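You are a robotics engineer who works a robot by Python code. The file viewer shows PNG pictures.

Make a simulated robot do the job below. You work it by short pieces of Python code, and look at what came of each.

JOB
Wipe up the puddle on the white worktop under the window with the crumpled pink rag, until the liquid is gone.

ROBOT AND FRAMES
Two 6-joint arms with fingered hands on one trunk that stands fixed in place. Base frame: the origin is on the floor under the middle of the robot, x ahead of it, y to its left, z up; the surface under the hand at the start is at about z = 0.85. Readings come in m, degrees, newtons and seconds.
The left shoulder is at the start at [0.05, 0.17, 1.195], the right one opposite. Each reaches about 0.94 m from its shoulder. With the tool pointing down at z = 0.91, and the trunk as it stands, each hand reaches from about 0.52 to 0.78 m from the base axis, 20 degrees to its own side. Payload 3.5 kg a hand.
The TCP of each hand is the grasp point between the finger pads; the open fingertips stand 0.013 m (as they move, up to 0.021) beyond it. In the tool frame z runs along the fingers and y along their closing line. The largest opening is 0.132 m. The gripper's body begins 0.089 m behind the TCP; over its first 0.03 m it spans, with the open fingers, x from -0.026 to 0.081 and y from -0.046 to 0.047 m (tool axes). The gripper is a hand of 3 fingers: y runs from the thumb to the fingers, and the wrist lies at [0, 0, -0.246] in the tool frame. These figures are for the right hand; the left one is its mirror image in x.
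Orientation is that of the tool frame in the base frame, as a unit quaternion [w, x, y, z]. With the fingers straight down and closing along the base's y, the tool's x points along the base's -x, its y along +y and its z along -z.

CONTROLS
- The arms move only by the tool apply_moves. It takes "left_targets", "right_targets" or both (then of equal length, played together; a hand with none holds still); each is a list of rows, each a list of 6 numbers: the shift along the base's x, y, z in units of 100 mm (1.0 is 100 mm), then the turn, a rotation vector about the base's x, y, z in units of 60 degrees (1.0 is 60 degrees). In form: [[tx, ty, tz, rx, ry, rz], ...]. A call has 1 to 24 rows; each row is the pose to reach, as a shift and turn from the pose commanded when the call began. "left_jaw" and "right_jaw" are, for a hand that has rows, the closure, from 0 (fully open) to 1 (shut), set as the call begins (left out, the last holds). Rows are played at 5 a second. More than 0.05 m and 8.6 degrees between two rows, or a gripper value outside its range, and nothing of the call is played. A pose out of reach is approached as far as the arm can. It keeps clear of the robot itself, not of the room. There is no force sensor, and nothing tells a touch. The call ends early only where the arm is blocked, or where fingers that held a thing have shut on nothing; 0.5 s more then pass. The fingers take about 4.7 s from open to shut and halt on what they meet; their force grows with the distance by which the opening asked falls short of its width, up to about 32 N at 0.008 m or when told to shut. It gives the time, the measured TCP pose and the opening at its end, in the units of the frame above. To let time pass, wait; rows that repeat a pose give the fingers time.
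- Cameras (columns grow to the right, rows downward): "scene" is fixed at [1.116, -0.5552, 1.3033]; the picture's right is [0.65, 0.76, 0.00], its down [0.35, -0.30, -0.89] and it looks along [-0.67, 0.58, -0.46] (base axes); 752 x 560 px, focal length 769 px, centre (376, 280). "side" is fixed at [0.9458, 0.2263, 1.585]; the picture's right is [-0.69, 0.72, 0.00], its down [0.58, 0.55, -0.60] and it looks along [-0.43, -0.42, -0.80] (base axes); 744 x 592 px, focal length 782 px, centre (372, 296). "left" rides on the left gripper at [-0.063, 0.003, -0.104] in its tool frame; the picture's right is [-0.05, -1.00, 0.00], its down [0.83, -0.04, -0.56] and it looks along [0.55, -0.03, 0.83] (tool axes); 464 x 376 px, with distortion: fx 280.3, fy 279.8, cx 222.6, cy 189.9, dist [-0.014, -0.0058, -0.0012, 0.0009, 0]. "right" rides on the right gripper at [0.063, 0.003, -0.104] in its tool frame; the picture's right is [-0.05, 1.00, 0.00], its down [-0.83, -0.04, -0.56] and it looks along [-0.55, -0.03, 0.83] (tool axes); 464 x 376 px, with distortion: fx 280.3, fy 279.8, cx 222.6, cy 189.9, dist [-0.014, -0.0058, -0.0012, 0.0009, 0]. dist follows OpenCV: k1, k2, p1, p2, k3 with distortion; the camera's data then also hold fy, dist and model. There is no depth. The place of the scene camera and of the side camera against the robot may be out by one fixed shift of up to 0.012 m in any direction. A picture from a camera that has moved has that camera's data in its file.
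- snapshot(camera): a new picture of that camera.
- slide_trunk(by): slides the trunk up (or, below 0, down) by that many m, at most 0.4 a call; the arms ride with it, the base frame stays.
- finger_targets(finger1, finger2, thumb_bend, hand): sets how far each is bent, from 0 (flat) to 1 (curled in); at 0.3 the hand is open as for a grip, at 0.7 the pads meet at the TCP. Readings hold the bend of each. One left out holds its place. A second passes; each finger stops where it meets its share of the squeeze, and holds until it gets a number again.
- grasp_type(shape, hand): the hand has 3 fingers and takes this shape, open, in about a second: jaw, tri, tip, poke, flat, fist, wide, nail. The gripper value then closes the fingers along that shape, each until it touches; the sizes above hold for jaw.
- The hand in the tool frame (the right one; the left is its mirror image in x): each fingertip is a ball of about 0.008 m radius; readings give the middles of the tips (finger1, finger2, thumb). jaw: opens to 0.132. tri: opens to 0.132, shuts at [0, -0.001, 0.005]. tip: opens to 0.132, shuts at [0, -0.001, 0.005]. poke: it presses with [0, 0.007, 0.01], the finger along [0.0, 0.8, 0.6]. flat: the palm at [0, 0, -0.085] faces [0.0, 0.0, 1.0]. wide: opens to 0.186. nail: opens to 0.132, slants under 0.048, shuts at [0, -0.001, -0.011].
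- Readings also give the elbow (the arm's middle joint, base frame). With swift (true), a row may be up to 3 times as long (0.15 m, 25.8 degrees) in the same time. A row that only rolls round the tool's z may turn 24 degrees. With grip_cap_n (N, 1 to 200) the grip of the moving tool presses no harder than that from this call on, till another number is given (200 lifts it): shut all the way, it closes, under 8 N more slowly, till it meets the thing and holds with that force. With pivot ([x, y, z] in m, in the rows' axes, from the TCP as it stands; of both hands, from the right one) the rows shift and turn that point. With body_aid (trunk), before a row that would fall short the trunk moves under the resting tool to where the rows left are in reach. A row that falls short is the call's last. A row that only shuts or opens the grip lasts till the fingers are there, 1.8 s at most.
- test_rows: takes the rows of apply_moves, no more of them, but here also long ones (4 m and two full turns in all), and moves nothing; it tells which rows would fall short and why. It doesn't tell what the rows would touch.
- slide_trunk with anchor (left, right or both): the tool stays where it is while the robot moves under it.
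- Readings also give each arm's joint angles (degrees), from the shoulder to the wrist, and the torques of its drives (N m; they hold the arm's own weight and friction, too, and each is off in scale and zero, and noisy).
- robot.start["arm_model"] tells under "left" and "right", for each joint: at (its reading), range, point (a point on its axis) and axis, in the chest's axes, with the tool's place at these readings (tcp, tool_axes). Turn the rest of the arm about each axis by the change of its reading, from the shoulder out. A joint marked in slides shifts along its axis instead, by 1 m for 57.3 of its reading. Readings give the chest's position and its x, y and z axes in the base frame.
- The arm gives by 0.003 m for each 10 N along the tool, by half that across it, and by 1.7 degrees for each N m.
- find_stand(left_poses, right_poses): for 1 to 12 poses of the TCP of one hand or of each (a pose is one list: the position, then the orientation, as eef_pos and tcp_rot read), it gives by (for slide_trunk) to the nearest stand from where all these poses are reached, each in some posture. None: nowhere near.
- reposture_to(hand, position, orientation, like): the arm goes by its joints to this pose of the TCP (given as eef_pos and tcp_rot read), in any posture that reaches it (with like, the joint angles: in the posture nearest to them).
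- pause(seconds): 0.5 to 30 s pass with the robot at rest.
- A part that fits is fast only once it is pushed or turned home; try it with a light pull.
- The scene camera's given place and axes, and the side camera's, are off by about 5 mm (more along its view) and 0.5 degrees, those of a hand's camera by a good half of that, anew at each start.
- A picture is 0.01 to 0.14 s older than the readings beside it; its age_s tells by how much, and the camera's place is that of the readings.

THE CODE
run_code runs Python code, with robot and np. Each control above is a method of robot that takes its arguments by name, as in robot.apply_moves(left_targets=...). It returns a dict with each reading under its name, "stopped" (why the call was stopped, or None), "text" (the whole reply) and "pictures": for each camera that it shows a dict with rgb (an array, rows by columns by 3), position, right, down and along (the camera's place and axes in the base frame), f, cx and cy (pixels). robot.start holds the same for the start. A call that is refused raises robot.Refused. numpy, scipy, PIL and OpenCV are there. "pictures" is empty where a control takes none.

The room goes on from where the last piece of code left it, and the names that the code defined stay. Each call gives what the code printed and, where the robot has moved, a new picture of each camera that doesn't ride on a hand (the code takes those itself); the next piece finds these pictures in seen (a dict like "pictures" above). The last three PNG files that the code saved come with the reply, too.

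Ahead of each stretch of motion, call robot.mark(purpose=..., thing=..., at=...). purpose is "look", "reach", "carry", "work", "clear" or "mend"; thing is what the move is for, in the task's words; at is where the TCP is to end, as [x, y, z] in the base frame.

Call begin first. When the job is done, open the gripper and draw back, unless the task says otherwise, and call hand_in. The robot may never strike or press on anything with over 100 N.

Request:
begin()

```text
The code runs in /workdir/runs/start0.
time: 0.0
left_eef_pos: [0.5525, 0.1487, 1.0319]
left_tcp_rot: [0.0, 0.0, 1.0, 0.0]
left_grip_width: 0.1318
left_shape: jaw
left_bend: [0.3, 0.3, 0.3]
left_fingertips: [[-0.0119, 0.0748, 0.0045], [0.0117, 0.0737, 0.0052], [0.0, -0.0751, 0.0032]]
left_joint angles: [-2.3, 99.7, 0.0, 5.2, 0.0, -99.7, 92.2]
left_joint torques: [-0.9, 6.55, -0.25, 2.98, 0.21, -0.08, 0.06]
left_elbow: [0.4501, 0.1522, 1.2659]
right_eef_pos: [0.5877, -0.3552, 1.0947]
right_tcp_rot: [0.0, 0.001, 1.0, 0.001]
right_grip_width: 0.1318
right_shape: jaw
right_bend: [0.3, 0.3, 0.3]
right_fingertips: [[0.0125, 0.0735, 0.0046], [-0.0124, 0.0735, 0.0049], [0.0004, -0.0749, 0.004]]
right_joint angles: [19.0, 104.6, 0.0, 9.6, 0.1, -104.6, -109.0]
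right_joint torques: [-0.88, 14.63, 0.77, 7.45, 0.03, 0.05, 0.19]
right_elbow: [0.4952, -0.3241, 1.3167]
trunk travel left (down, up): [-0.68, 0.03]
chest position: [-0.0004, -0.0006, 1.1931]
chest axes: [[1.0, -0.0002, -0.0002], [0.0002, 1.0, 0.0002], [0.0002, -0.0002, 1.0]]
at 0 s; pictures: scene, side
```

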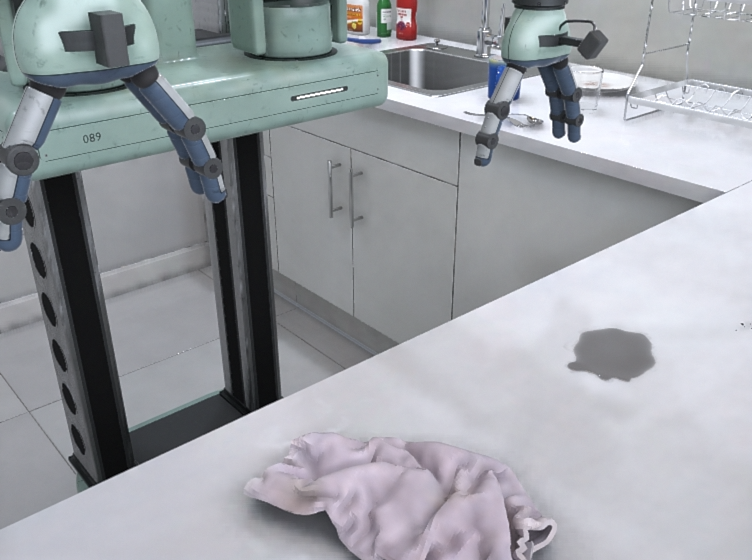

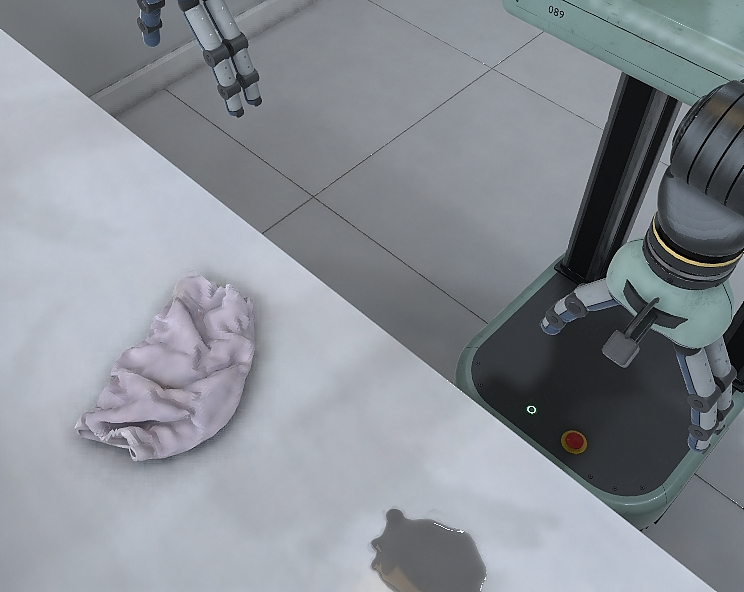

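```python
from PIL import Image
import cv2
print(robot.start.keys())
print(robot.start['arm_model'])
P={}
for c in ['scene','side','left','right']:
    r=robot.snapshot(camera=c)
    P[c]=r['pictures'][c]
    print(c,{k:v for k,v in P[c].items() if k!='rgb'})
P0=dict(P)
def save(img,name,s=1):
    im=Image.fromarray(np.asarray(img).astype(np.uint8))
    if s!=1: im=im.resize((int(im.width*s),int(im.height*s)),Image.LANCZOS)
    im.save(name)
save(P['left']['rgb'],'l.png',2);save(P['right']['rgb'],'r.png',2)
def ray(p,u,v):
    fy=p.get('fy',p['f'])
    x=(u-p['cx'])/p['f'];y=(v-p['cy'])/fy
    if 'dist' in p and p['dist'] is not None:
        K=np.array([[p['f'],0,p['cx']],[0,fy,p['cy']],[0,0,1]])
        x,y=cv2.undistortPoints(np.array([[[u,v]]],float),K,np.array(p['dist'],float))[0,0]
    d=np.array(p['along'])+x*np.array(p['right'])+y*np.array(p['down'])
    return np.array(p['position']),d/np.linalg.norm(d)
def onz(p,u,v,z=0.85):
    o,d=ray(p,u,v);return o+d*(z-o[2])/d[2]
def proj(p,X):
    X=np.asarray(X,float)-np.array(p['position'])
    z=X@np.array(p['along'])
    return np.stack([p['cx']+p['f']*(X@np.array(p['right']))/z,p['cy']+p.get('fy',p['f'])*(X@np.array(p['down']))/z],-1)
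def tri(*obs):
    A=np.zeros((3,3));b=np.zeros(3);R=[]
    for p,u,v in obs:
        o,d=ray(p,u,v);M=np.eye(3)-np.outer(d,d);A+=M;b+=M@o;R.append((o,M))
    X=np.linalg.solve(A,b)
    return X.round(4),[round(np.linalg.norm(M@(X-o)),4) for o,M in R]
np.set_printoptions(precision=4,suppress=True)
for uv in [(615,353),(571,366),(655,352),(610,328),(625,381),(246,487),(556,525),(310,435),(400,343),(700,204),(0,530),(745,325)]: print('scene',uv,onz(P['scene'],*uv))
for uv in [(430,560),(394,515),(486,570),(372,545),(77,430),(195,272),(250,295),(135,460),(240,400),(0,30),(712,592)]: print('side',uv,onz(P['side'],*uv))
```

```text
dict_keys(['stopped', 'text', 'time', 'left_eef_pos', 'left_tcp_rot', 'left_grip_width', 'left_shape', 'left_bend', 'left_fingertips', 'left_joint angles', 'left_joint torques', 'left_elbow', 'right_eef_pos', 'right_tcp_rot', 'right_grip_width', 'right_shape', 'right_bend', 'right_fingertips', 'right_joint angles', 'right_joint torques', 'right_elbow', 'trunk travel left (down, up)', 'chest position', 'chest axes', 'pictures', 'arm_model'])
{'left': {'at': [-2.26, 99.74, 0.01, 5.19, 0.01, -99.73, 92.25], 'range': [[-107.0, 107.0], [38.0, 138.0], [0.0, 0.0], [0.0, 16.0], [-164.0, 164.0], [-115.0, 115.0], [-172.0, 172.0]], 'point': [[0.0498, 0.1702, -0.1293], [0.0498, 0.1703, 0.0007], [0.3452, 0.1586, 0.0515], [0.454, 0.1543, 0.0702], [0.454, 0.1543, 0.0702], [0.5525, 0.1505, 0.0872], [0.5526, 0.1504, 0.0222]], 'axis': [[-0.0002, 0.0002, 1.0], [-0.0394, -0.9992, 0.0002], [0.0, 0.0, 0.0], [0.9848, -0.0388, 0.1694], [-0.9848, 0.0388, -0.1694], [-0.0395, -0.9992, 0.0003], [-0.0004, 0.0003, 1.0]], 'slides': [False, False, False, True, False, False, False], 'tcp': [0.5526, 0.1504, -0.1592], 'tool_axes': [[-1.0, 0.0003, -0.0004], [0.0003, 1.0, -0.0003], [0.0004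, -0.0003, -1.0]]}, 'right': {'at': [19.03, 104.57, 0.0, 9.62, 0.09, -104.57, -108.99], 'range': [[-107.0, 107.0], [38.0, 138.0], [0.0, 0.0], [0.0, 16.0], [-164.0, 164.0], [-115.0, 115.0], [-172.0, 172.0]], 'point': [[0.0498, -0.1698, -0.1292], [0.0498, -0.1697, 0.0008], [0.3243, -0.2644, 0.0763], [0.4962, -0.3237, 0.1236], [0.4962, -0.3237, 0.1236], [0.5877, -0.3552, 0.1488], [0.5877, -0.3551, 0.0838]], 'axis': [[0.0002, -0.0002, -1.0], [-0.326, -0.9454, 0.0002], [0.0, 0.0, 0.0], [0.9149, -0.3155, 0.2518], [0.9149, -0.3155, 0.2518], [-0.3257, -0.9455, -0.0013], [0.0006, 0.0012, -1.0]], 'slides': [False, False, False, True, False, False, False], 'tcp': [0.5878, -0.3549, -0.0976], 'tool_axes': [[-1.0, 0.0002, -0.0006], [0.0002, 1.0, 0.0012], [0.0006, 0.0012, -1.0]]}}
scene {'position': array([ 1.116 , -0.5552,  1.3033]), 'right': array([0.6528, 0.7575, 0.    ]), 'down': array([ 0.3451, -0.2974, -0.8902]), 'along': array([-0.6743,  0.5811, -0.4556]), 'f': 769.3, 'cx': 376.0, 'cy': 280.0, 'age_s': 0.062}
side {'position': array([0.9458, 0.2263, 1.585 ]), 'right': array([-0.693 ,  0.7209,  0.    ]), 'down': array([ 0.5756,  0.5533, -0.6021]), 'along': array([-0.4341, -0.4173, -0.7984]), 'f': 782.0, 'cx': 372.0, 'cy': 296.0, 'age_s': 0.117}
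left {'position': array([0.6159, 0.1545, 1.1387]), 'right': array([ 0.0519, -0.9987, -0.0016]), 'down': array([-0.8304, -0.044 ,  0.5554]), 'along': array([-0.5547, -0.0275, -0.8316]), 'f': 280.3, 'cx': 222.6, 'cy': 189.9, 'fy': 279.8, 'dist': array([-0.014 , -0.0058, -0.0012,  0.0009,  0.    ]), 'model': 'radial', 'age_s': 0.044}
right {'position': array([ 0.5256, -0.3517,  1.2005]), 'right': array([0.0526, 0.9986, 0.0018]), 'down': array([ 0.8307, -0.0448,  0.5549]), 'along': array([ 0.5542, -0.0277, -0.8319]), 'f': 280.3, 'cx': 222.6, 'cy': 189.9, 'fy': 279.8, 'dist': array([-0.014 , -0.0058, -0.0012,  0.0009,  0.    ]), 'model': 'radial', 'age_s': 0.023}
scene (615, 353) [0.7477 0.1064 0.85  ]
scene (571, 366) [0.732 0.049 0.85 ]
scene (655, 352) [0.7751 0.1412 0.85  ]
scene (610, 328) [0.7132 0.148  0.85  ]
scene (625, 381) [0.7853 0.0682 0.85  ]
scene (246, 487) [ 0.6649 -0.3119  0.85  ]
scene (556, 525) [ 0.8635 -0.1482  0.85  ]
scene (310, 435) [ 0.6443 -0.2295  0.85  ]
scene (400, 343) [ 0.5794 -0.0574  0.85  ]
scene (700, 204) [0.5816 0.5908 0.85  ]
scene (0, 530) [ 0.5797 -0.4857  0.85  ]
scene (745, 325) [0.8115 0.2726 0.85  ]
side (430, 560) [0.7321 0.0964 0.85  ]
side (394, 515) [0.7236 0.0423 0.85  ]
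side (486, 570) [0.703  0.1401 0.85  ]
side (372, 545) [0.7596 0.0473 0.85  ]
side (77, 430) [ 0.8854 -0.2583  0.85  ]
side (195, 272) [ 0.6679 -0.3367  0.85  ]
side (250, 295) [ 0.6447 -0.2625  0.85  ]
side (135, 460) [ 0.8636 -0.1868  0.85  ]
side (240, 400) [ 0.7445 -0.1631  0.85  ]
side (0, 30) [ 0.574  -0.9481  0.85  ]
side (712, 592) [0.5752 0.3019 0.85  ]
at 0 s; pictures: l.png, r.png
```

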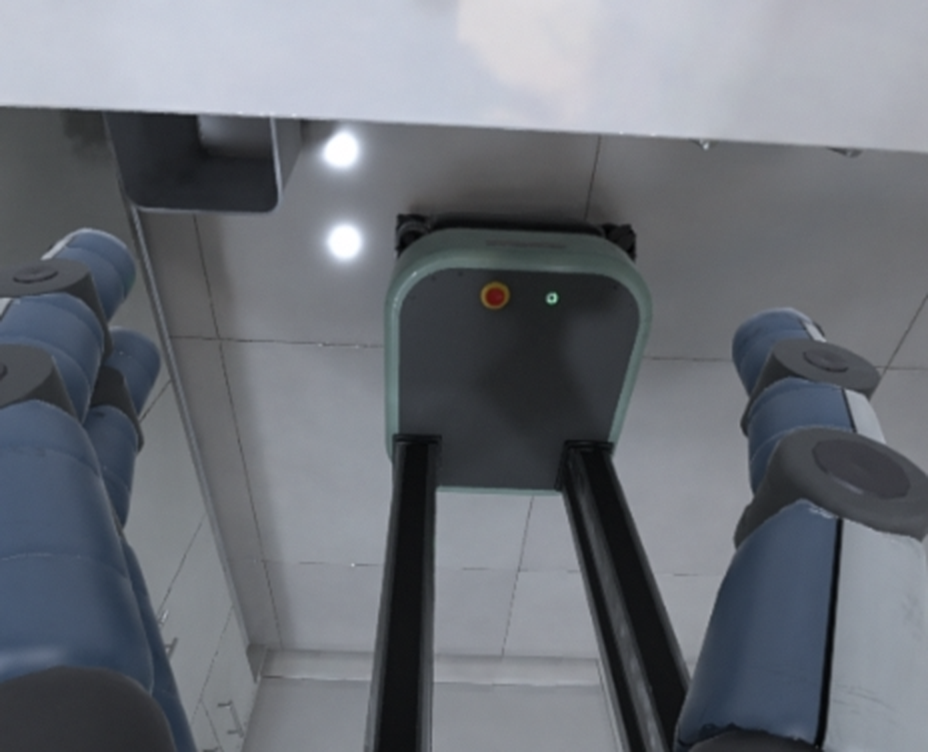

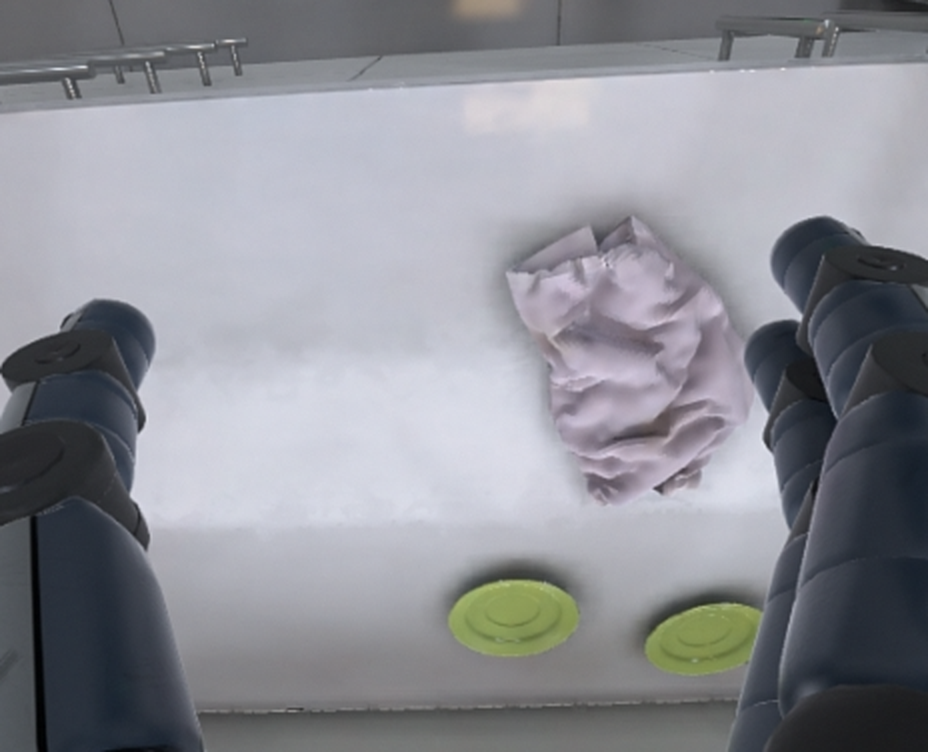

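```python
def projd(p,X):
    X=np.asarray(X,float)-np.array(p['position'])
    z=X@np.array(p['along']);x=(X@np.array(p['right']))/z;y=(X@np.array(p['down']))/z
    if 'dist' in p:
        k1,k2,p1,p2,k3=p['dist'];r2=x*x+y*y;g=1+k1*r2+k2*r2*r2
        x,y=x*g+2*p1*x*y+p2*(r2+2*x*x),y*g+p1*(r2+2*y*y)+2*p2*x*y
    return np.stack([p['cx']+p['f']*x,p['cy']+p.get('fy',p['f'])*y],-1)
def top(p,x0,x1,y0,y1,z=0.85,res=0.0005,grid=0.05):
    xs=np.arange(x1,x0,-res);ys=np.arange(y1,y0,-res)
    X=np.stack(list(np.meshgrid(xs,ys,indexing='ij'))+[np.full((len(xs),len(ys)),z)],-1)
    uv=projd(p,X).astype(np.float32)
    im=cv2.remap(np.ascontiguousarray(p['rgb']),uv[...,0],uv[...,1],cv2.INTER_CUBIC)
    if grid:
        for x in np.arange(np.ceil(x0/grid)*grid,x1,grid):
            r=int((x1-x)/res);cv2.line(im,(0,r),(im.shape[1],r),(0,160,255),1);cv2.putText(im,'%.2f'%x,(2,r-2),0,0.4,(255,0,0),1)
        for y in np.arange(np.ceil(y0/grid)*grid,y1,grid):
            c=int((y1-y)/res);cv2.line(im,(c,0),(c,im.shape[0]),(0,160,255),1);cv2.putText(im,'%.2f'%y,(c+2,12),0,0.4,(255,0,0),1)
    return im
save(np.hstack([top(P[c],0.6,0.95,-0.38,-0.1,0.87) for c in ['scene','side','right']]),'top.png')
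save(P['scene']['rgb'][400:560,220:590],'a.png',3.5)
save(P['side']['rgb'][250:490,50:290],'b.png',4)
```

```text
at 0 s; pictures: top.png, a.png, b.png
```

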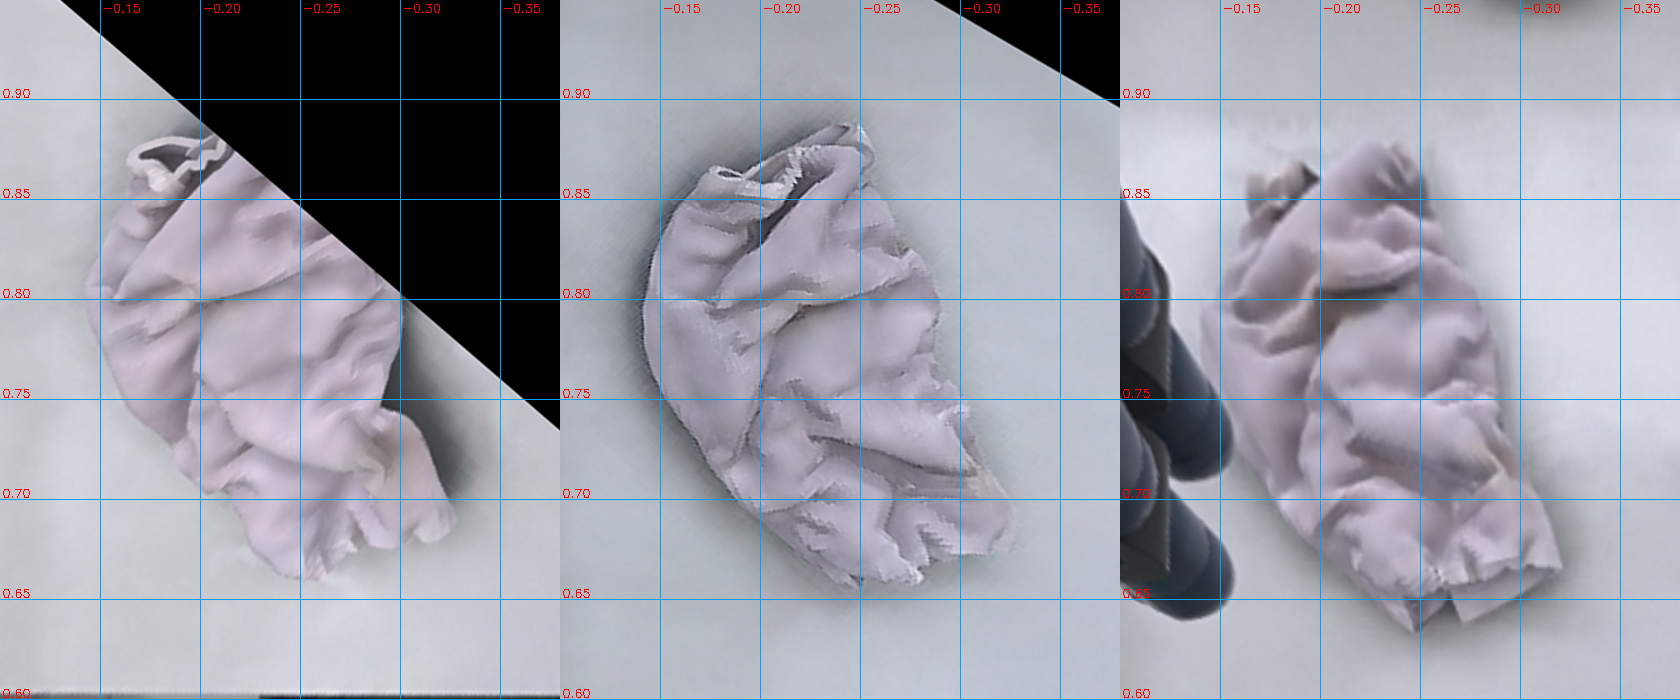

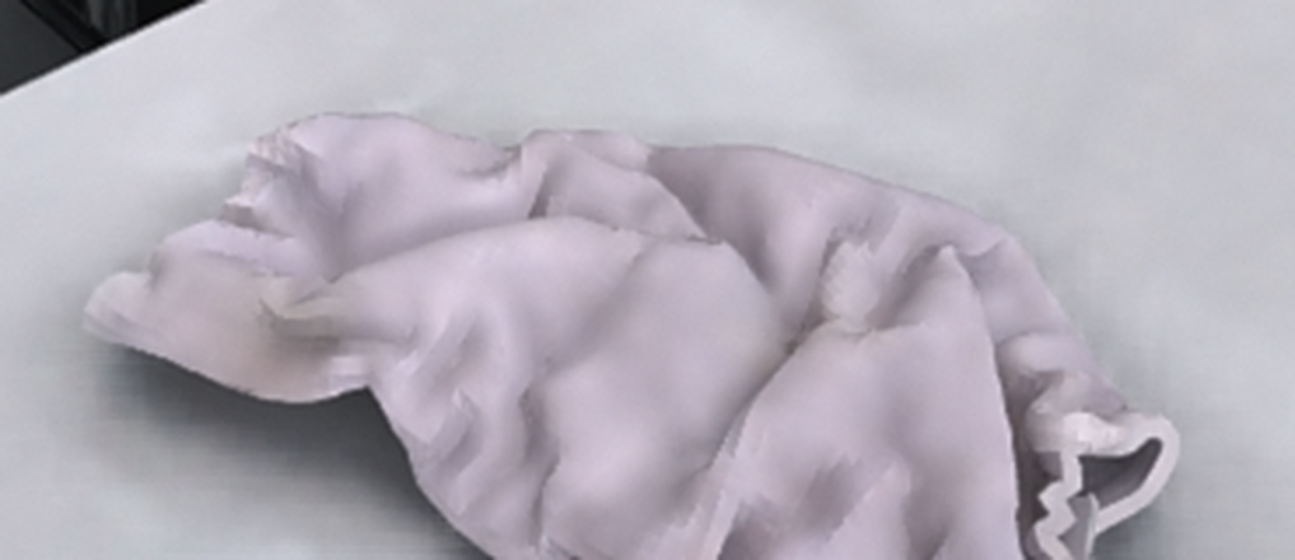

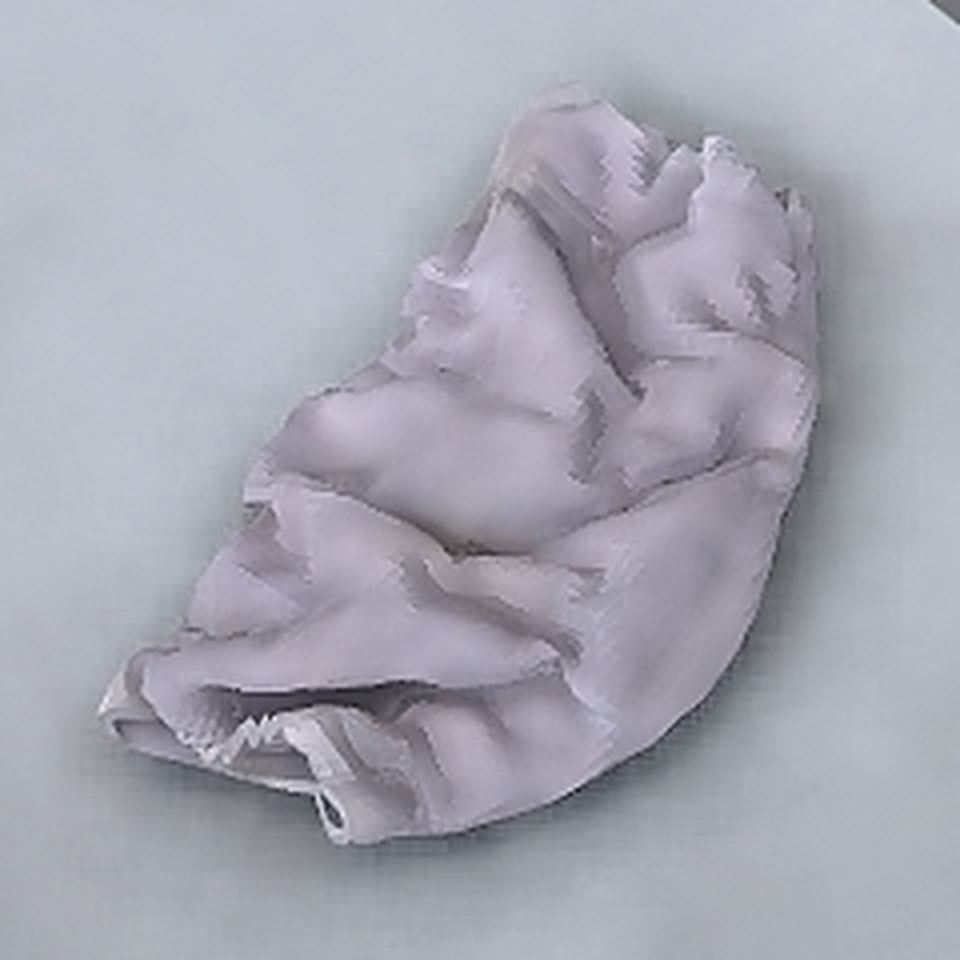

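```python
from scipy.spatial.transform import Rotation as Rot
def Rq(q): return Rot.from_quat([q[1],q[2],q[3],q[0]])
def tips(r,h): return np.array(r[h+'_eef_pos'])+Rq(r[h+'_tcp_rot']).apply(np.array(r[h+'_fingertips']))
T=np.vstack([tips(robot.start,'left'),tips(robot.start,'right')])
rows=[]
for c in ['scene','side']:
    ims=[]
    for X in T:
        uv=proj(P[c],X);d=(X-P[c]['position'])@P[c]['along']
        s=6;M=np.array([[s,0,130-s*uv[0]],[0,s,130-s*uv[1]]])
        im=cv2.warpAffine(np.ascontiguousarray(P[c]['rgb']),M,(260,260),flags=cv2.INTER_CUBIC)
        cv2.circle(im,(130,130),int(s*P[c]['f']*0.008/d),(255,0,0),1)
        ims.append(im)
    rows.append(np.hstack(ims))
save(np.vstack(rows),'tips.png')
save(np.hstack([top(P[c],0.55,0.9,-0.03,0.32,0.85) for c in ['scene','side']]),'top.png')
```

```text
at 0 s; pictures: tips.png, top.png
```

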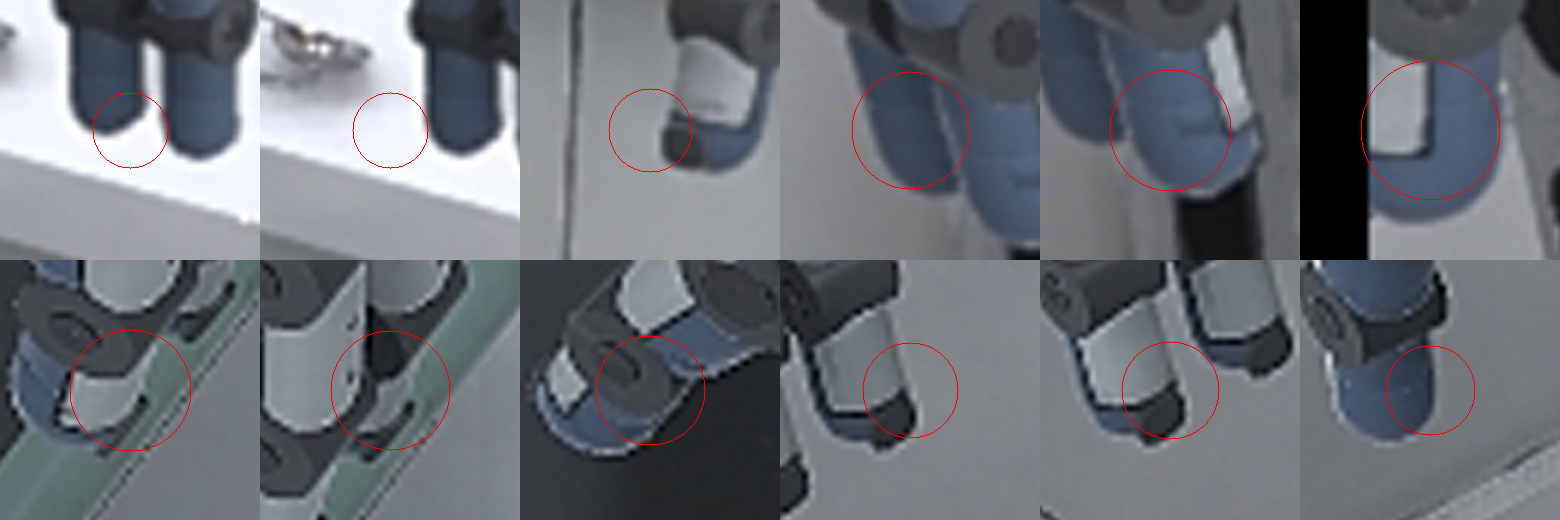

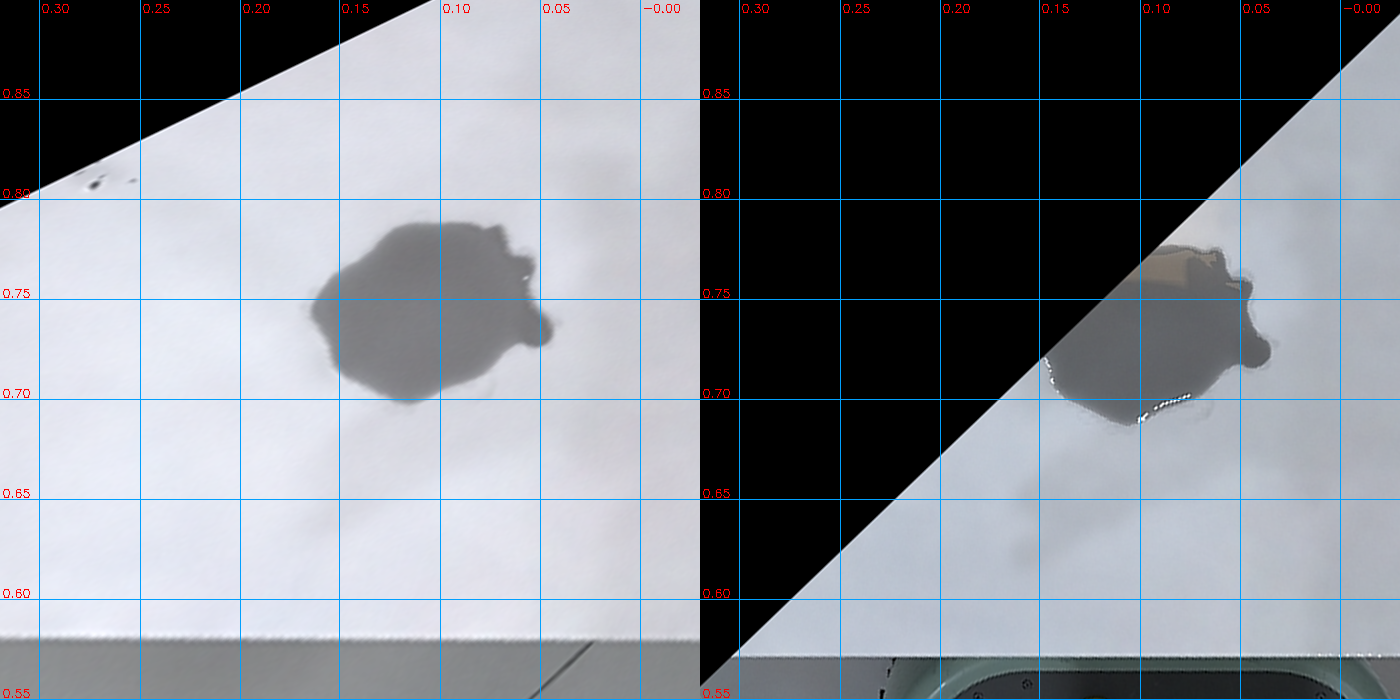

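```python
from scipy.optimize import least_squares
off={'scene':{0:(71,-9),1:(72,-10),2:(62,-2),3:(20,8),4:(25,10),5:(-22,25)},'side':{0:(-48,3),2:(-55,8),3:(-42,10),4:(-35,4),5:(-44,4)}}
tipobs=[(c,T[i],proj(P0[c],T[i])+np.array(o)/6) for c in off for i,o in off[c].items()]
def pxtop(c,col,row,x1,y1,z,res=0.0005): return projd(P0[c],[x1-row*res,y1-col*res,z])
pud=[{'scene':pxtop('scene',*a,0.9,0.32,0.85),'side':pxtop('side',b[0]-700,b[1],0.9,0.32,0.85)} for a,b in [((537,332),(1256,352)),((408,403),(1129,425)),((500,228),(1219,251)),((532,261),(1250,283))]]
rag=[{'scene':pxtop('scene',*a,0.95,-0.1,0.87),'side':pxtop('side',b[0]-560,b[1],0.95,-0.1,0.87),'right':pxtop('right',c[0]-1120,c[1],0.95,-0.1,0.87)} for a,b,c in [((450,535),(1007,549),(1560,568)),((113,297),(712,304),(1222,318)),((323,578),(920,578),(1437,580))]]
# worktop edge points
def edge(c,ys,x=0.577):
    out=[]
    g=cv2.GaussianBlur(P0[c]['rgb'].astype(np.float32).mean(2),(0,0),0.7)
    for y in ys:
        xs=np.arange(x-0.02,x+0.02,0.0002)
        uv=projd(P0[c],np.c_[xs,np.full(len(xs),y),np.full(len(xs),0.85)]).astype(np.float32)
        v=cv2.remap(g,uv[None,:,0],uv[None,:,1],cv2.INTER_CUBIC)[0]
        i=np.argmax(np.convolve(np.gradient(v),np.ones(5),'same'));out.append((c,uv[i],xs[i]))
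    return out
E=edge('scene',[-0.45,-0.35,-0.25,-0.1,0.05,0.2,0.4])+edge('side',[-0.85,-0.6,-0.4,-0.2,0.05,0.15,0.28])+edge('right',[-0.52,-0.45,-0.4,-0.33,-0.25,-0.18])+edge('left',[0,0.05,0.1,0.2,0.25,0.33])
print([(c,round(x,4)) for c,_,x in E])
cams=['scene','side','right','left']
def corr(p,v):
    q=dict(p);R=Rot.from_rotvec(v[3:6])
    q['position']=p['position']+v[:3]
    for k in ['right','down','along']: q[k]=R.apply(p[k])
    return q
def res(v):
    C={c:corr(P0[c],v[6*i:6*i+6]) for i,c in enumerate(cams)}
    sh=v[24:27];z=v[27];xe=v[28];sl=v[29]
    r=[]
    for i in range(4):
        r+=list((v[6*i:6*i+3]-(sh if i<2 else 0))/(0.004 if i<2 else 0.002));r+=list(v[6*i+3:6*i+6]/np.radians(0.4 if i<2 else 0.25))
    r+=list(sh/0.006)
    for c,X,uv in tipobs: r+=list((projd(C[c],X)-uv)/1.2)
    k=30
    for o in pud:
        X=[v[k],v[k+1],z+0.001];k+=2
        for c in o: r+=list((projd(C[c],X)-o[c])/1)
    for o in rag:
        X=v[k:k+3];k+=3
        for c in o: r+=list((projd(C[c],X)-o[c])/2.5)
    for c,uv,_ in E:
        X=onz(C[c],*uv,z);r.append((X[0]-xe-sl*X[1])/0.0012)
    return np.array(r)
v0=np.r_[np.zeros(27),0.85,0.577,0,[0.73,0.08]*4,[0.75,-0.25,0.87]*3]
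S=least_squares(res,v0,loss='soft_l1',x_scale=0.01)
v=S.x;print(v[:24].reshape(4,6),v[24:30],v[30:38],v[38:].reshape(-1,3),S.cost)
print('sd z',np.sqrt(np.linalg.inv(S.jac.T@S.jac)[27,27]))
CV={c:v[6*i:6*i+6].copy() for i,c in enumerate(cams)}
C={c:corr(P0[c],CV[c]) for c in cams}
save(np.hstack([top(C[c],0.6,0.95,-0.38,-0.1,0.875) for c in ['scene','side','right']]),'top.png')
save(np.hstack([top(C[c],0.55,0.9,-0.03,0.32,v[27]) for c in ['scene','side']]),'top2.png')
```

```text
[('scene', np.float64(0.5786)), ('scene', np.float64(0.5792)), ('scene', np.float64(0.5782)), ('scene', np.float64(0.5798)), ('scene', np.float64(0.5804)), ('scene', np.float64(0.5806)), ('scene', np.float64(0.5814)), ('side', np.float64(0.5718)), ('side', np.float64(0.5722)), ('side', np.float64(0.5722)), ('side', np.float64(0.5722)), ('side', np.float64(0.5714)), ('side', np.float64(0.5718)), ('side', np.float64(0.5722)), ('right', np.float64(0.5608)), ('right', np.float64(0.561)), ('right', np.float64(0.5612)), ('right', np.float64(0.5614)), ('right', np.float64(0.5618)), ('right', np.float64(0.562)), ('left', np.float64(0.5702)), ('left', np.float64(0.57)), ('left', np.float64(0.5694)), ('left', np.float64(0.5698)), ('left', np.float64(0.5688)), ('left', np.float64(0.5686))]
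[[-0.0176  0.0108 -0.0057 -0.0037  0.0017  0.0057]
 [-0.0051  0.0046  0.0007 -0.0008 -0.001  -0.0014]
 [ 0.0038 -0.0018 -0.     -0.0025 -0.0037 -0.0004]
 [-0.0014  0.      0.0002 -0.0005  0.0017 -0.0036]] [-0.007   0.0059 -0.0017  0.8503  0.5672  0.002 ] [0.7197 0.0466 0.6837 0.1101 0.7703 0.065  0.7542 0.0495] [[ 0.6699 -0.3216  0.8704]
 [ 0.7932 -0.1643  0.8802]
 [ 0.6602 -0.2666  0.8824]] 13.304999232505574
sd z 0.0011314832274701286
at 0 s; pictures: top.png, top2.png
```

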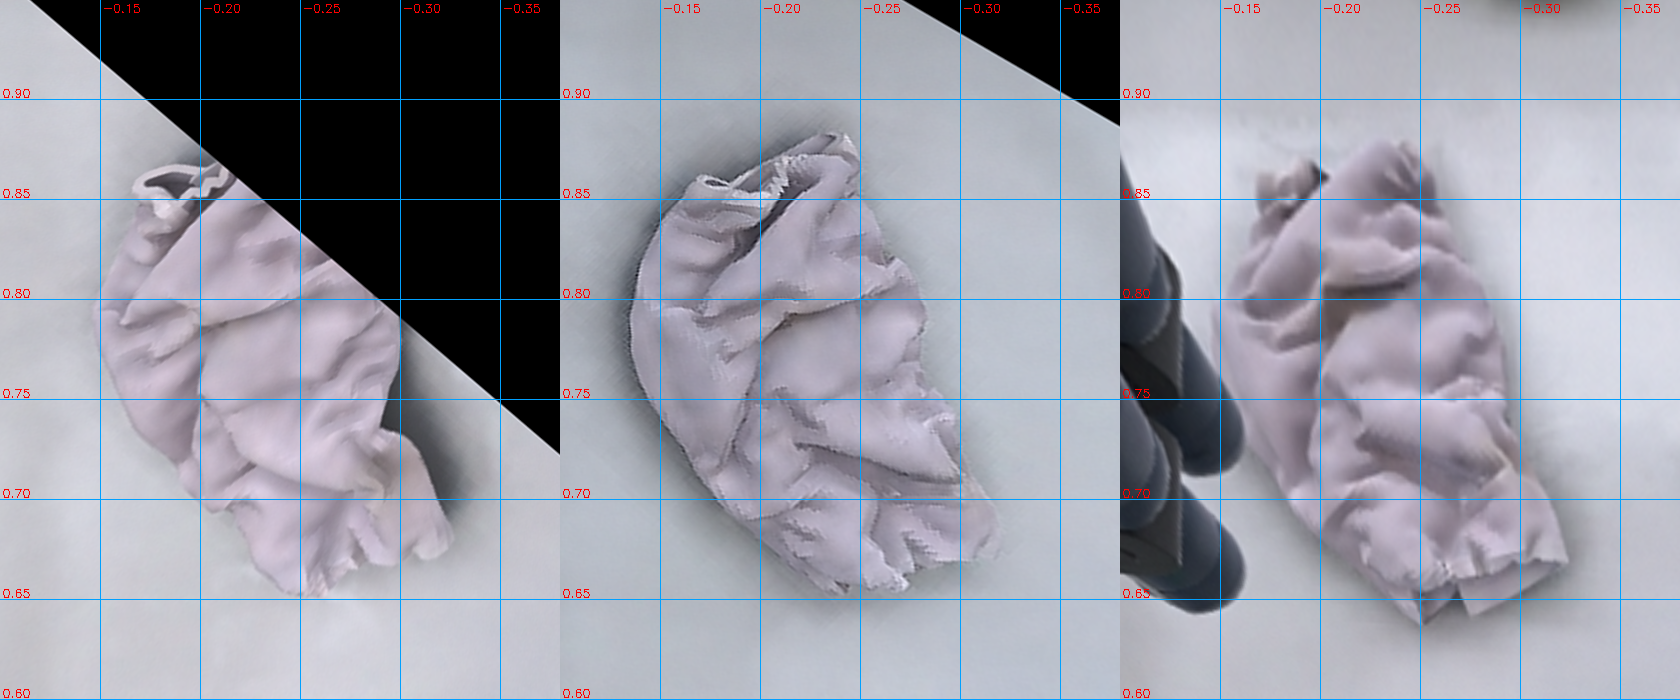

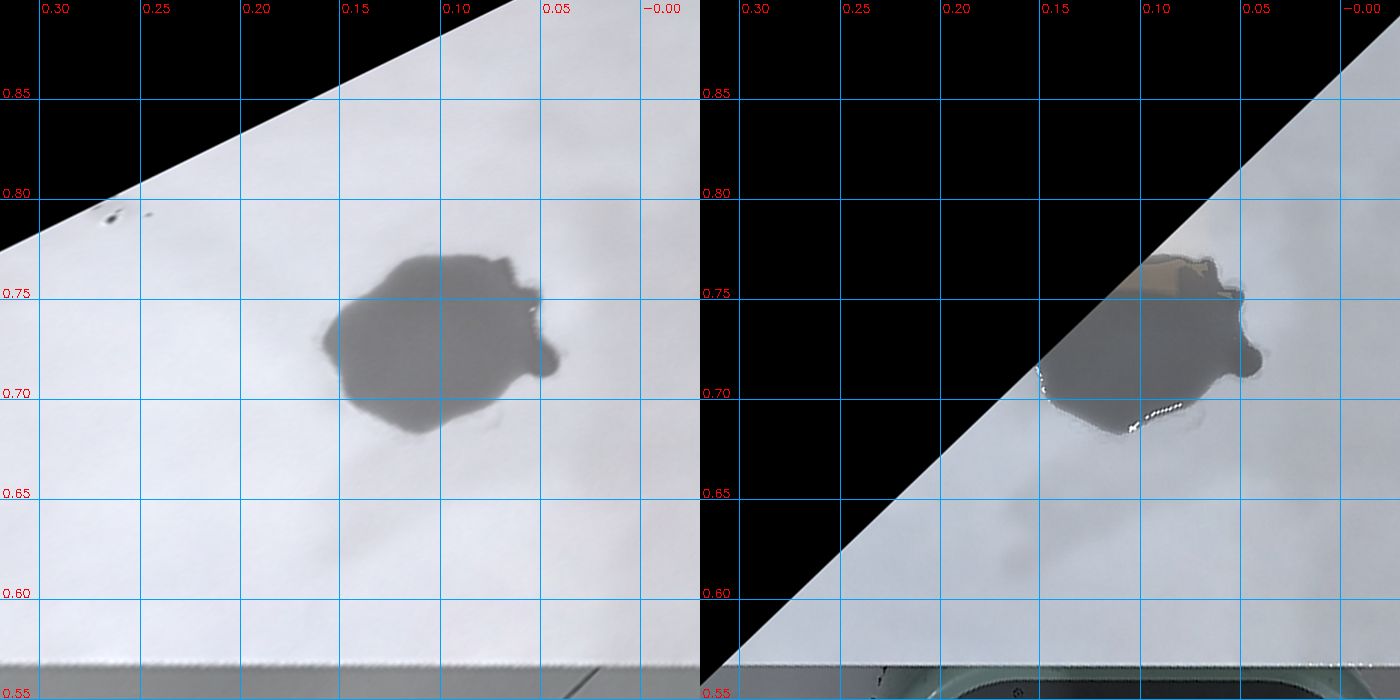

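```python
from scipy.spatial.transform import Slerp
R0=Rq([0,0,1,0])
def ori(yaw,tilt): return Rot.from_euler('z',yaw,degrees=True)*Rot.from_euler('y',-tilt,degrees=True)*R0
cmd={h:[np.array(robot.start[h+'_eef_pos'],float),R0] for h in ['left','right']}
def rows_of(h,poses):
    p0,r0=cmd[h]
    return [list(map(float,np.r_[(np.array(p)-p0)*10,np.degrees((r*r0.inv()).as_rotvec())/60])) for p,r in poses]
def ease(n): 
    t=np.arange(1,n+1)/n;return 0.5*t+0.5*(3*t*t-2*t**3)
def line(a,b,n,mid=None):
    sl=Slerp([0,1],Rot.concatenate([a[1],b[1]]));A=np.array(a[0]);B=np.array(b[0]);M=(A+B)/2 if mid is None else np.array(mid)
    return [((1-t)**2*A+2*t*(1-t)*M+t*t*B,sl(min(t,1))) for t in ease(n)]
def show(r):
    print('t',r['time'],'stopped',r['stopped'])
    for k in ['right_eef_pos','right_tcp_rot','right_grip_width','right_bend','right_joint angles','right_joint torques','left_eef_pos','chest position']: print(' ',k,r[k])
    print('  cmd',cmd['right'][0],'tips',tips(r,'right').round(4).tolist())
def go(right=None,left=None,**kw):
    a={}
    if right: a['right_targets']=rows_of('right',right)
    if left: a['left_targets']=rows_of('left',left)
    r=robot.apply_moves(**a,**kw)
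    if right: cmd['right']=[np.array(right[-1][0],float),right[-1][1]]
    if left: cmd['left']=[np.array(left[-1][0],float),left[-1][1]]
    show(r)
    if r['stopped']: print(r['text'])
    return r
RG=ori(18,15);print(RG.as_matrix())
G=np.array([0.753,-0.228,0.870]);tz=RG.apply([0,0,1])
LP=(np.array([0.505,0.36,1.032]),Rot.from_euler('z',25,degrees=True)*R0)
ps=[(G-0.08*tz,RG),(G,RG),([0.73,-0.05,0.89],RG),([0.73,0.10,0.87],RG),([0.72,0.16,0.87],RG),([0.70,0.2,0.87],RG)]
print(robot.test_rows(right_targets=rows_of('right',ps))['text'])
print(robot.test_rows(right_targets=rows_of('right',ps),left_targets=rows_of('left',[LP]*len(ps)))['text'])
```

```text
[[-0.9187 -0.309   0.2462]
 [-0.2985  0.9511  0.08  ]
 [-0.2588  0.     -0.9659]]
right hand would fall short: row 5, 6 (row 5: the arm would meet the other arm; short by 0.052 m and 0.0 degrees; no clear posture reaches the last pose from here; it does with the tool turned by [9.0, -29.0, 0.0] degrees about the base axes; with body_aid the robot looks for a place from which the rows are in reach)
right fingertips at the last pose, as now bent (base frame): [[0.668, 0.267, 0.864], [0.69, 0.274, 0.87], [0.725, 0.129, 0.867]]
every row is in reach
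left fingertips at the last pose, as now bent (base frame): [[0.485, 0.434, 1.03], [0.463, 0.423, 1.03], [0.537, 0.293, 1.031]]
right fingertips at the last pose, as now bent (base frame): [[0.668, 0.267, 0.864], [0.69, 0.274, 0.87], [0.725, 0.129, 0.867]]
at 0 s; pictures: scene, side
```

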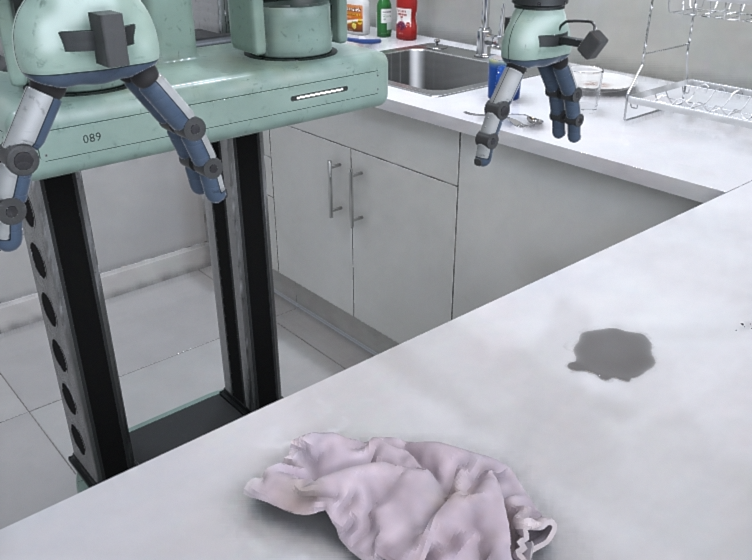

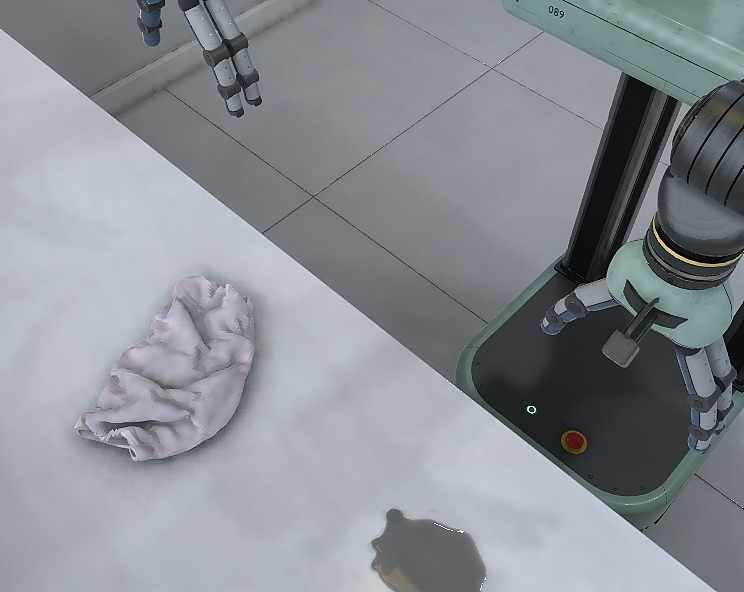

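```python
PG=G-0.08*tz
robot.mark(purpose='reach',thing='crumpled pink rag',at=G.tolist())
r=robot.grasp_type(shape='wide',hand='right');show(r)
n=10
r=go(right=line(cmd['right'],(PG,RG),n,mid=G-0.18*tz+np.array([-0.02,-0.02,0])),left=line(cmd['left'],LP,n))
print(r['right_fingertips'],r['pictures'].keys())
def snap(c):
    p=robot.snapshot(camera=c)['pictures'][c]
    return corr(p,CV[c])
Q={c:snap(c) for c in ['right','scene','side']}
save(Q['right']['rgb'],'r.png',2)
save(np.hstack([top(Q[c],0.6,0.95,-0.38,-0.1,0.868) for c in ['scene','side','right']]),'top.png')
```

```text
t 0.9 stopped None
  right_eef_pos [0.588, -0.3554, 1.0948]
  right_tcp_rot [0.0, 0.001, 1.0, 0.001]
  right_grip_width 0.1853
  right_bend [0.03, 0.03, 0.0]
  right_joint angles [19.0, 104.6, 0.0, 9.6, 0.1, -104.6, -109.0]
  right_joint torques [-1.1, 14.4, 0.63, 7.94, 0.0, 0.07, 0.22]
  left_eef_pos [0.5527, 0.1485, 1.0322]
  chest position [-0.0004, -0.0006, 1.1931]
  cmd [ 0.5877 -0.3552  1.0947] tips [[0.5769, -0.2532, 1.1066], [0.5999, -0.2534, 1.1067], [0.5881, -0.4564, 1.1097]]
t 4.0 stopped None
  right_eef_pos [0.7328, -0.2345, 0.9464]
  right_tcp_rot [0.128, -0.157, 0.979, 0.02]
  right_grip_width 0.1854
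  right_bend [0.02, 0.02, 0.0]
  right_joint angles [7.7, 89.2, 0.0, 11.9, 6.6, -75.8, -116.7]
  right_joint torques [-1.34, 16.53, 0.49, 1.15, 0.14, 0.22, 0.22]
  left_eef_pos [0.5047, 0.3613, 1.0332]
  chest position [-0.0003, -0.0002, 1.1931]
  cmd [ 0.7333 -0.2344  0.9473] tips [[0.6875, -0.1419, 0.9559], [0.7094, -0.135, 0.9624], [0.7602, -0.3314, 0.962]]
[[0.0112, 0.1021, -0.0129], [-0.0127, 0.1018, -0.0133], [0.0001, -0.1006, -0.0161]] dict_keys([])
at 4 s; pictures: scene, side, r.png, top.png
```

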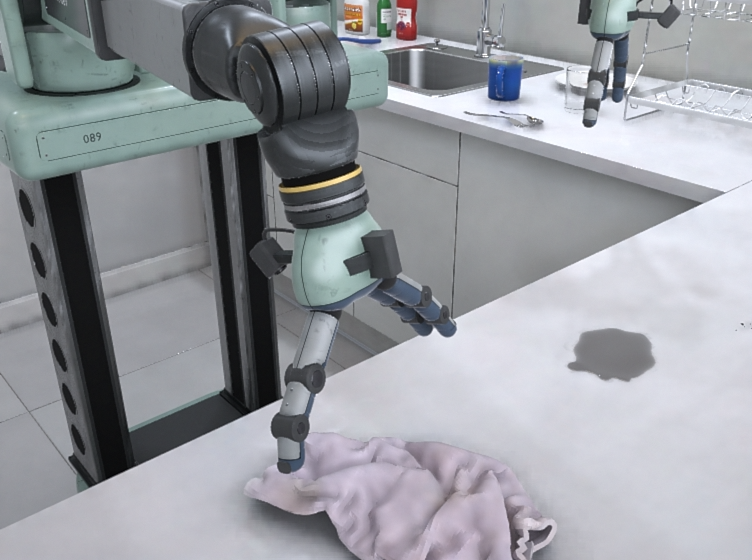

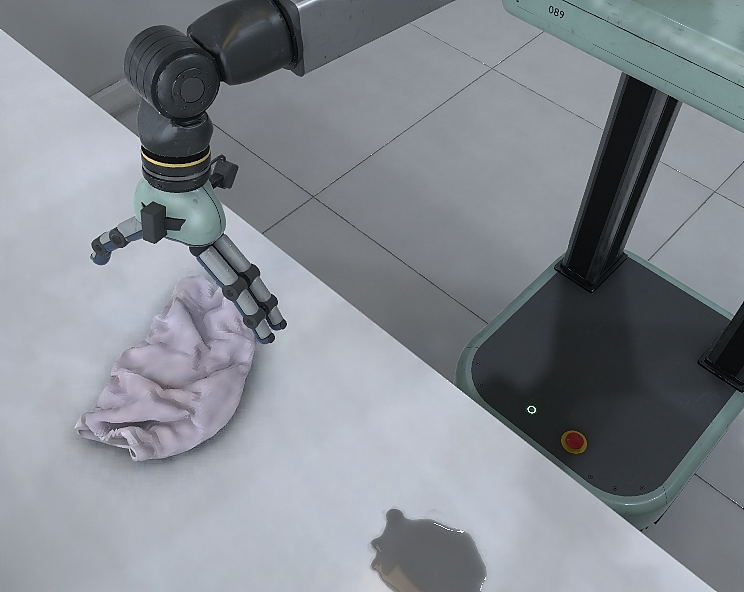

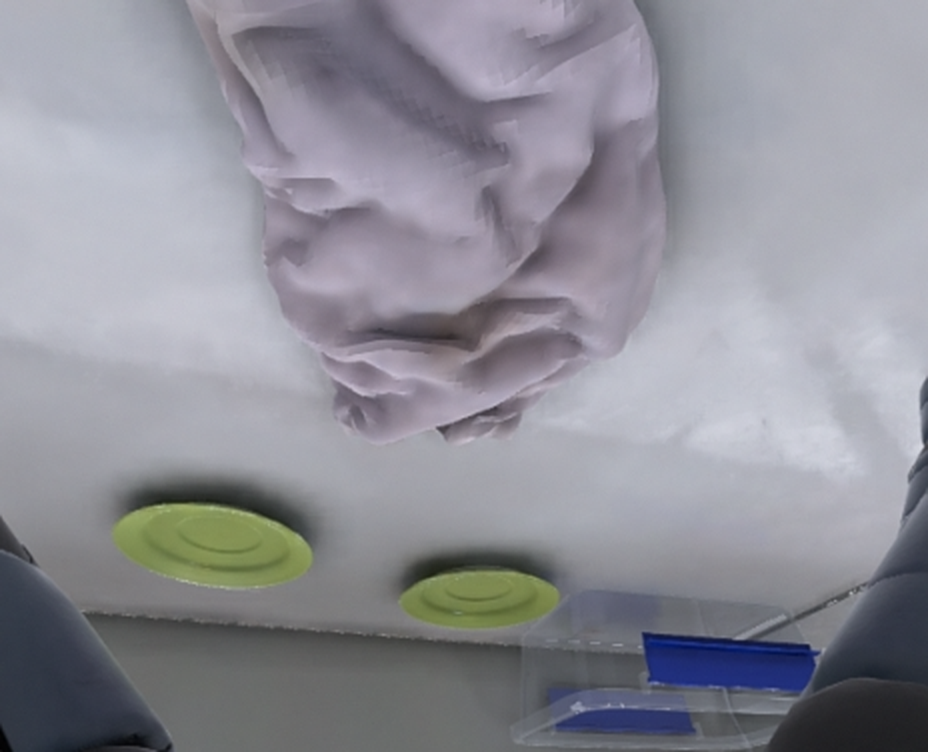

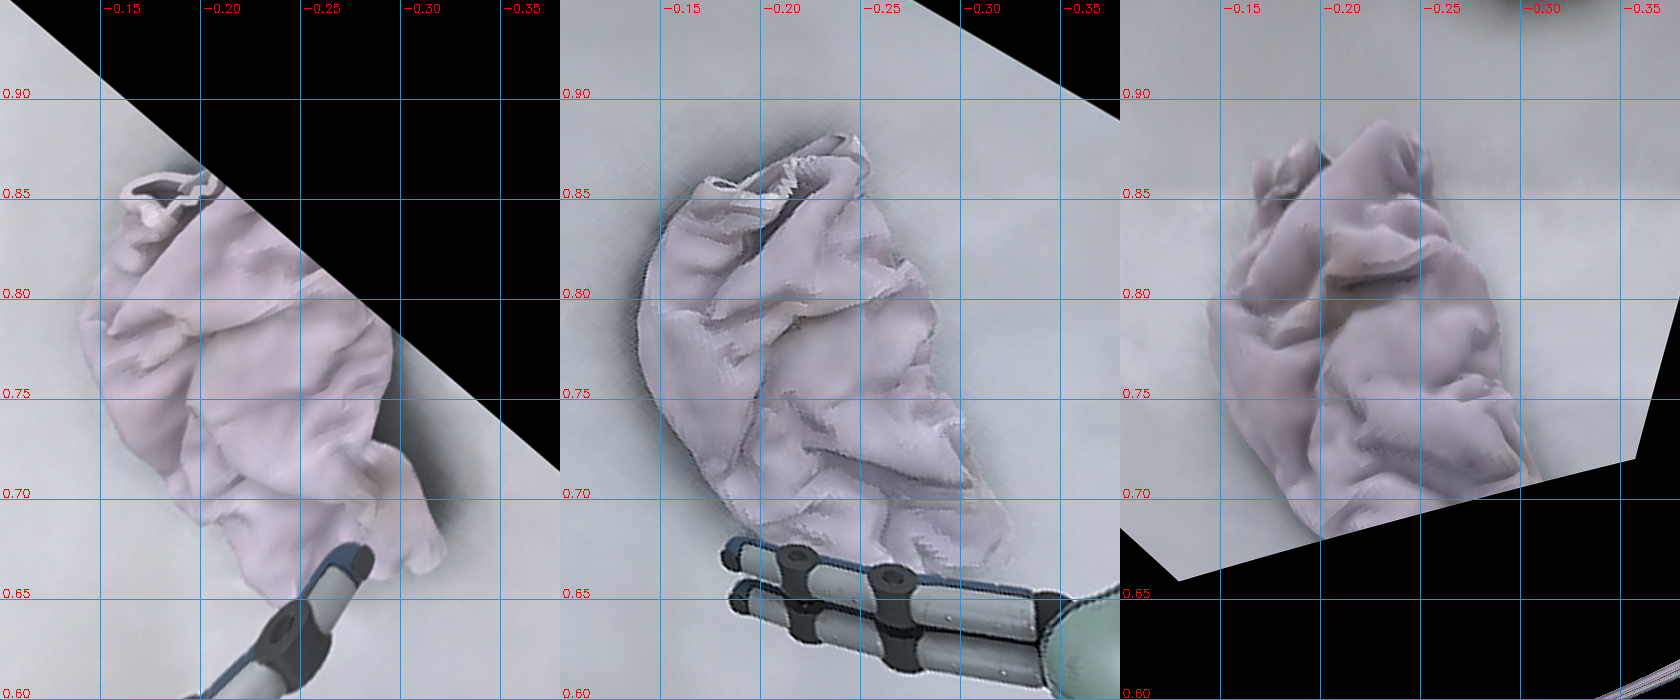

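```python
G=np.array([0.752,-0.228,0.871])
robot.mark(purpose='reach',thing='crumpled pink rag',at=G.tolist())
r=go(right=line(cmd['right'],(G,RG),5),right_jaw=0.14)
print(r['right_fingertips'])
r=go(right=[(G,RG)],right_jaw=0.42,grip_cap_n=18)
print(r['right_fingertips'])
Q={c:snap(c) for c in ['right','scene','side']}
save(Q['right']['rgb'],'r.png',2)
save(Q['scene']['rgb'][330:560,220:590],'a.png',3)
save(Q['side']['rgb'][220:490,50:320],'b.png',3.5)
```

```text
t 5.6 stopped None
  right_eef_pos [0.7523, -0.2273, 0.8729]
  right_tcp_rot [0.128, -0.157, 0.979, 0.021]
  right_grip_width 0.1606
  right_bend [0.18, 0.18, 0.09]
  right_joint angles [6.9, 82.7, 0.0, 13.2, 6.7, -69.1, -116.6]
  right_joint torques [-0.94, 16.05, 0.74, -2.55, 0.11, 0.35, 0.17]
  left_eef_pos [0.5048, 0.3612, 1.0333]
  chest position [-0.0003, -0.0001, 1.1931]
  cmd [ 0.752 -0.228  0.871] tips [[0.7124, -0.1478, 0.8731], [0.7342, -0.1405, 0.8797], [0.7794, -0.3123, 0.8775]]
[[0.0126, 0.088, -0.0035], [-0.0113, 0.0881, -0.0039], [-0.0004, -0.0892, -0.0047]]
t 7.9 stopped None
  right_eef_pos [0.7522, -0.2274, 0.8727]
  right_tcp_rot [0.128, -0.157, 0.979, 0.02]
  right_grip_width 0.0788
  right_bend [0.47, 0.47, 0.46]
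  right_joint angles [6.9, 82.6, 0.0, 13.2, 6.7, -69.1, -116.6]
  right_joint torques [-1.07, 16.62, 0.8, -2.13, 0.11, 0.31, 0.16]
  left_eef_pos [0.5047, 0.3612, 1.0332]
  chest position [-0.0003, -0.0001, 1.1931]
  cmd [ 0.752 -0.228  0.871] tips [[0.7286, -0.1868, 0.8633], [0.7498, -0.1797, 0.8701], [0.7692, -0.2733, 0.8678]]
[[0.0118, 0.046, 0.0065], [-0.0116, 0.0461, 0.0057], [-0.0005, -0.0489, 0.0053]]
at 8 s; pictures: scene, side, r.png, a.png, b.png
```

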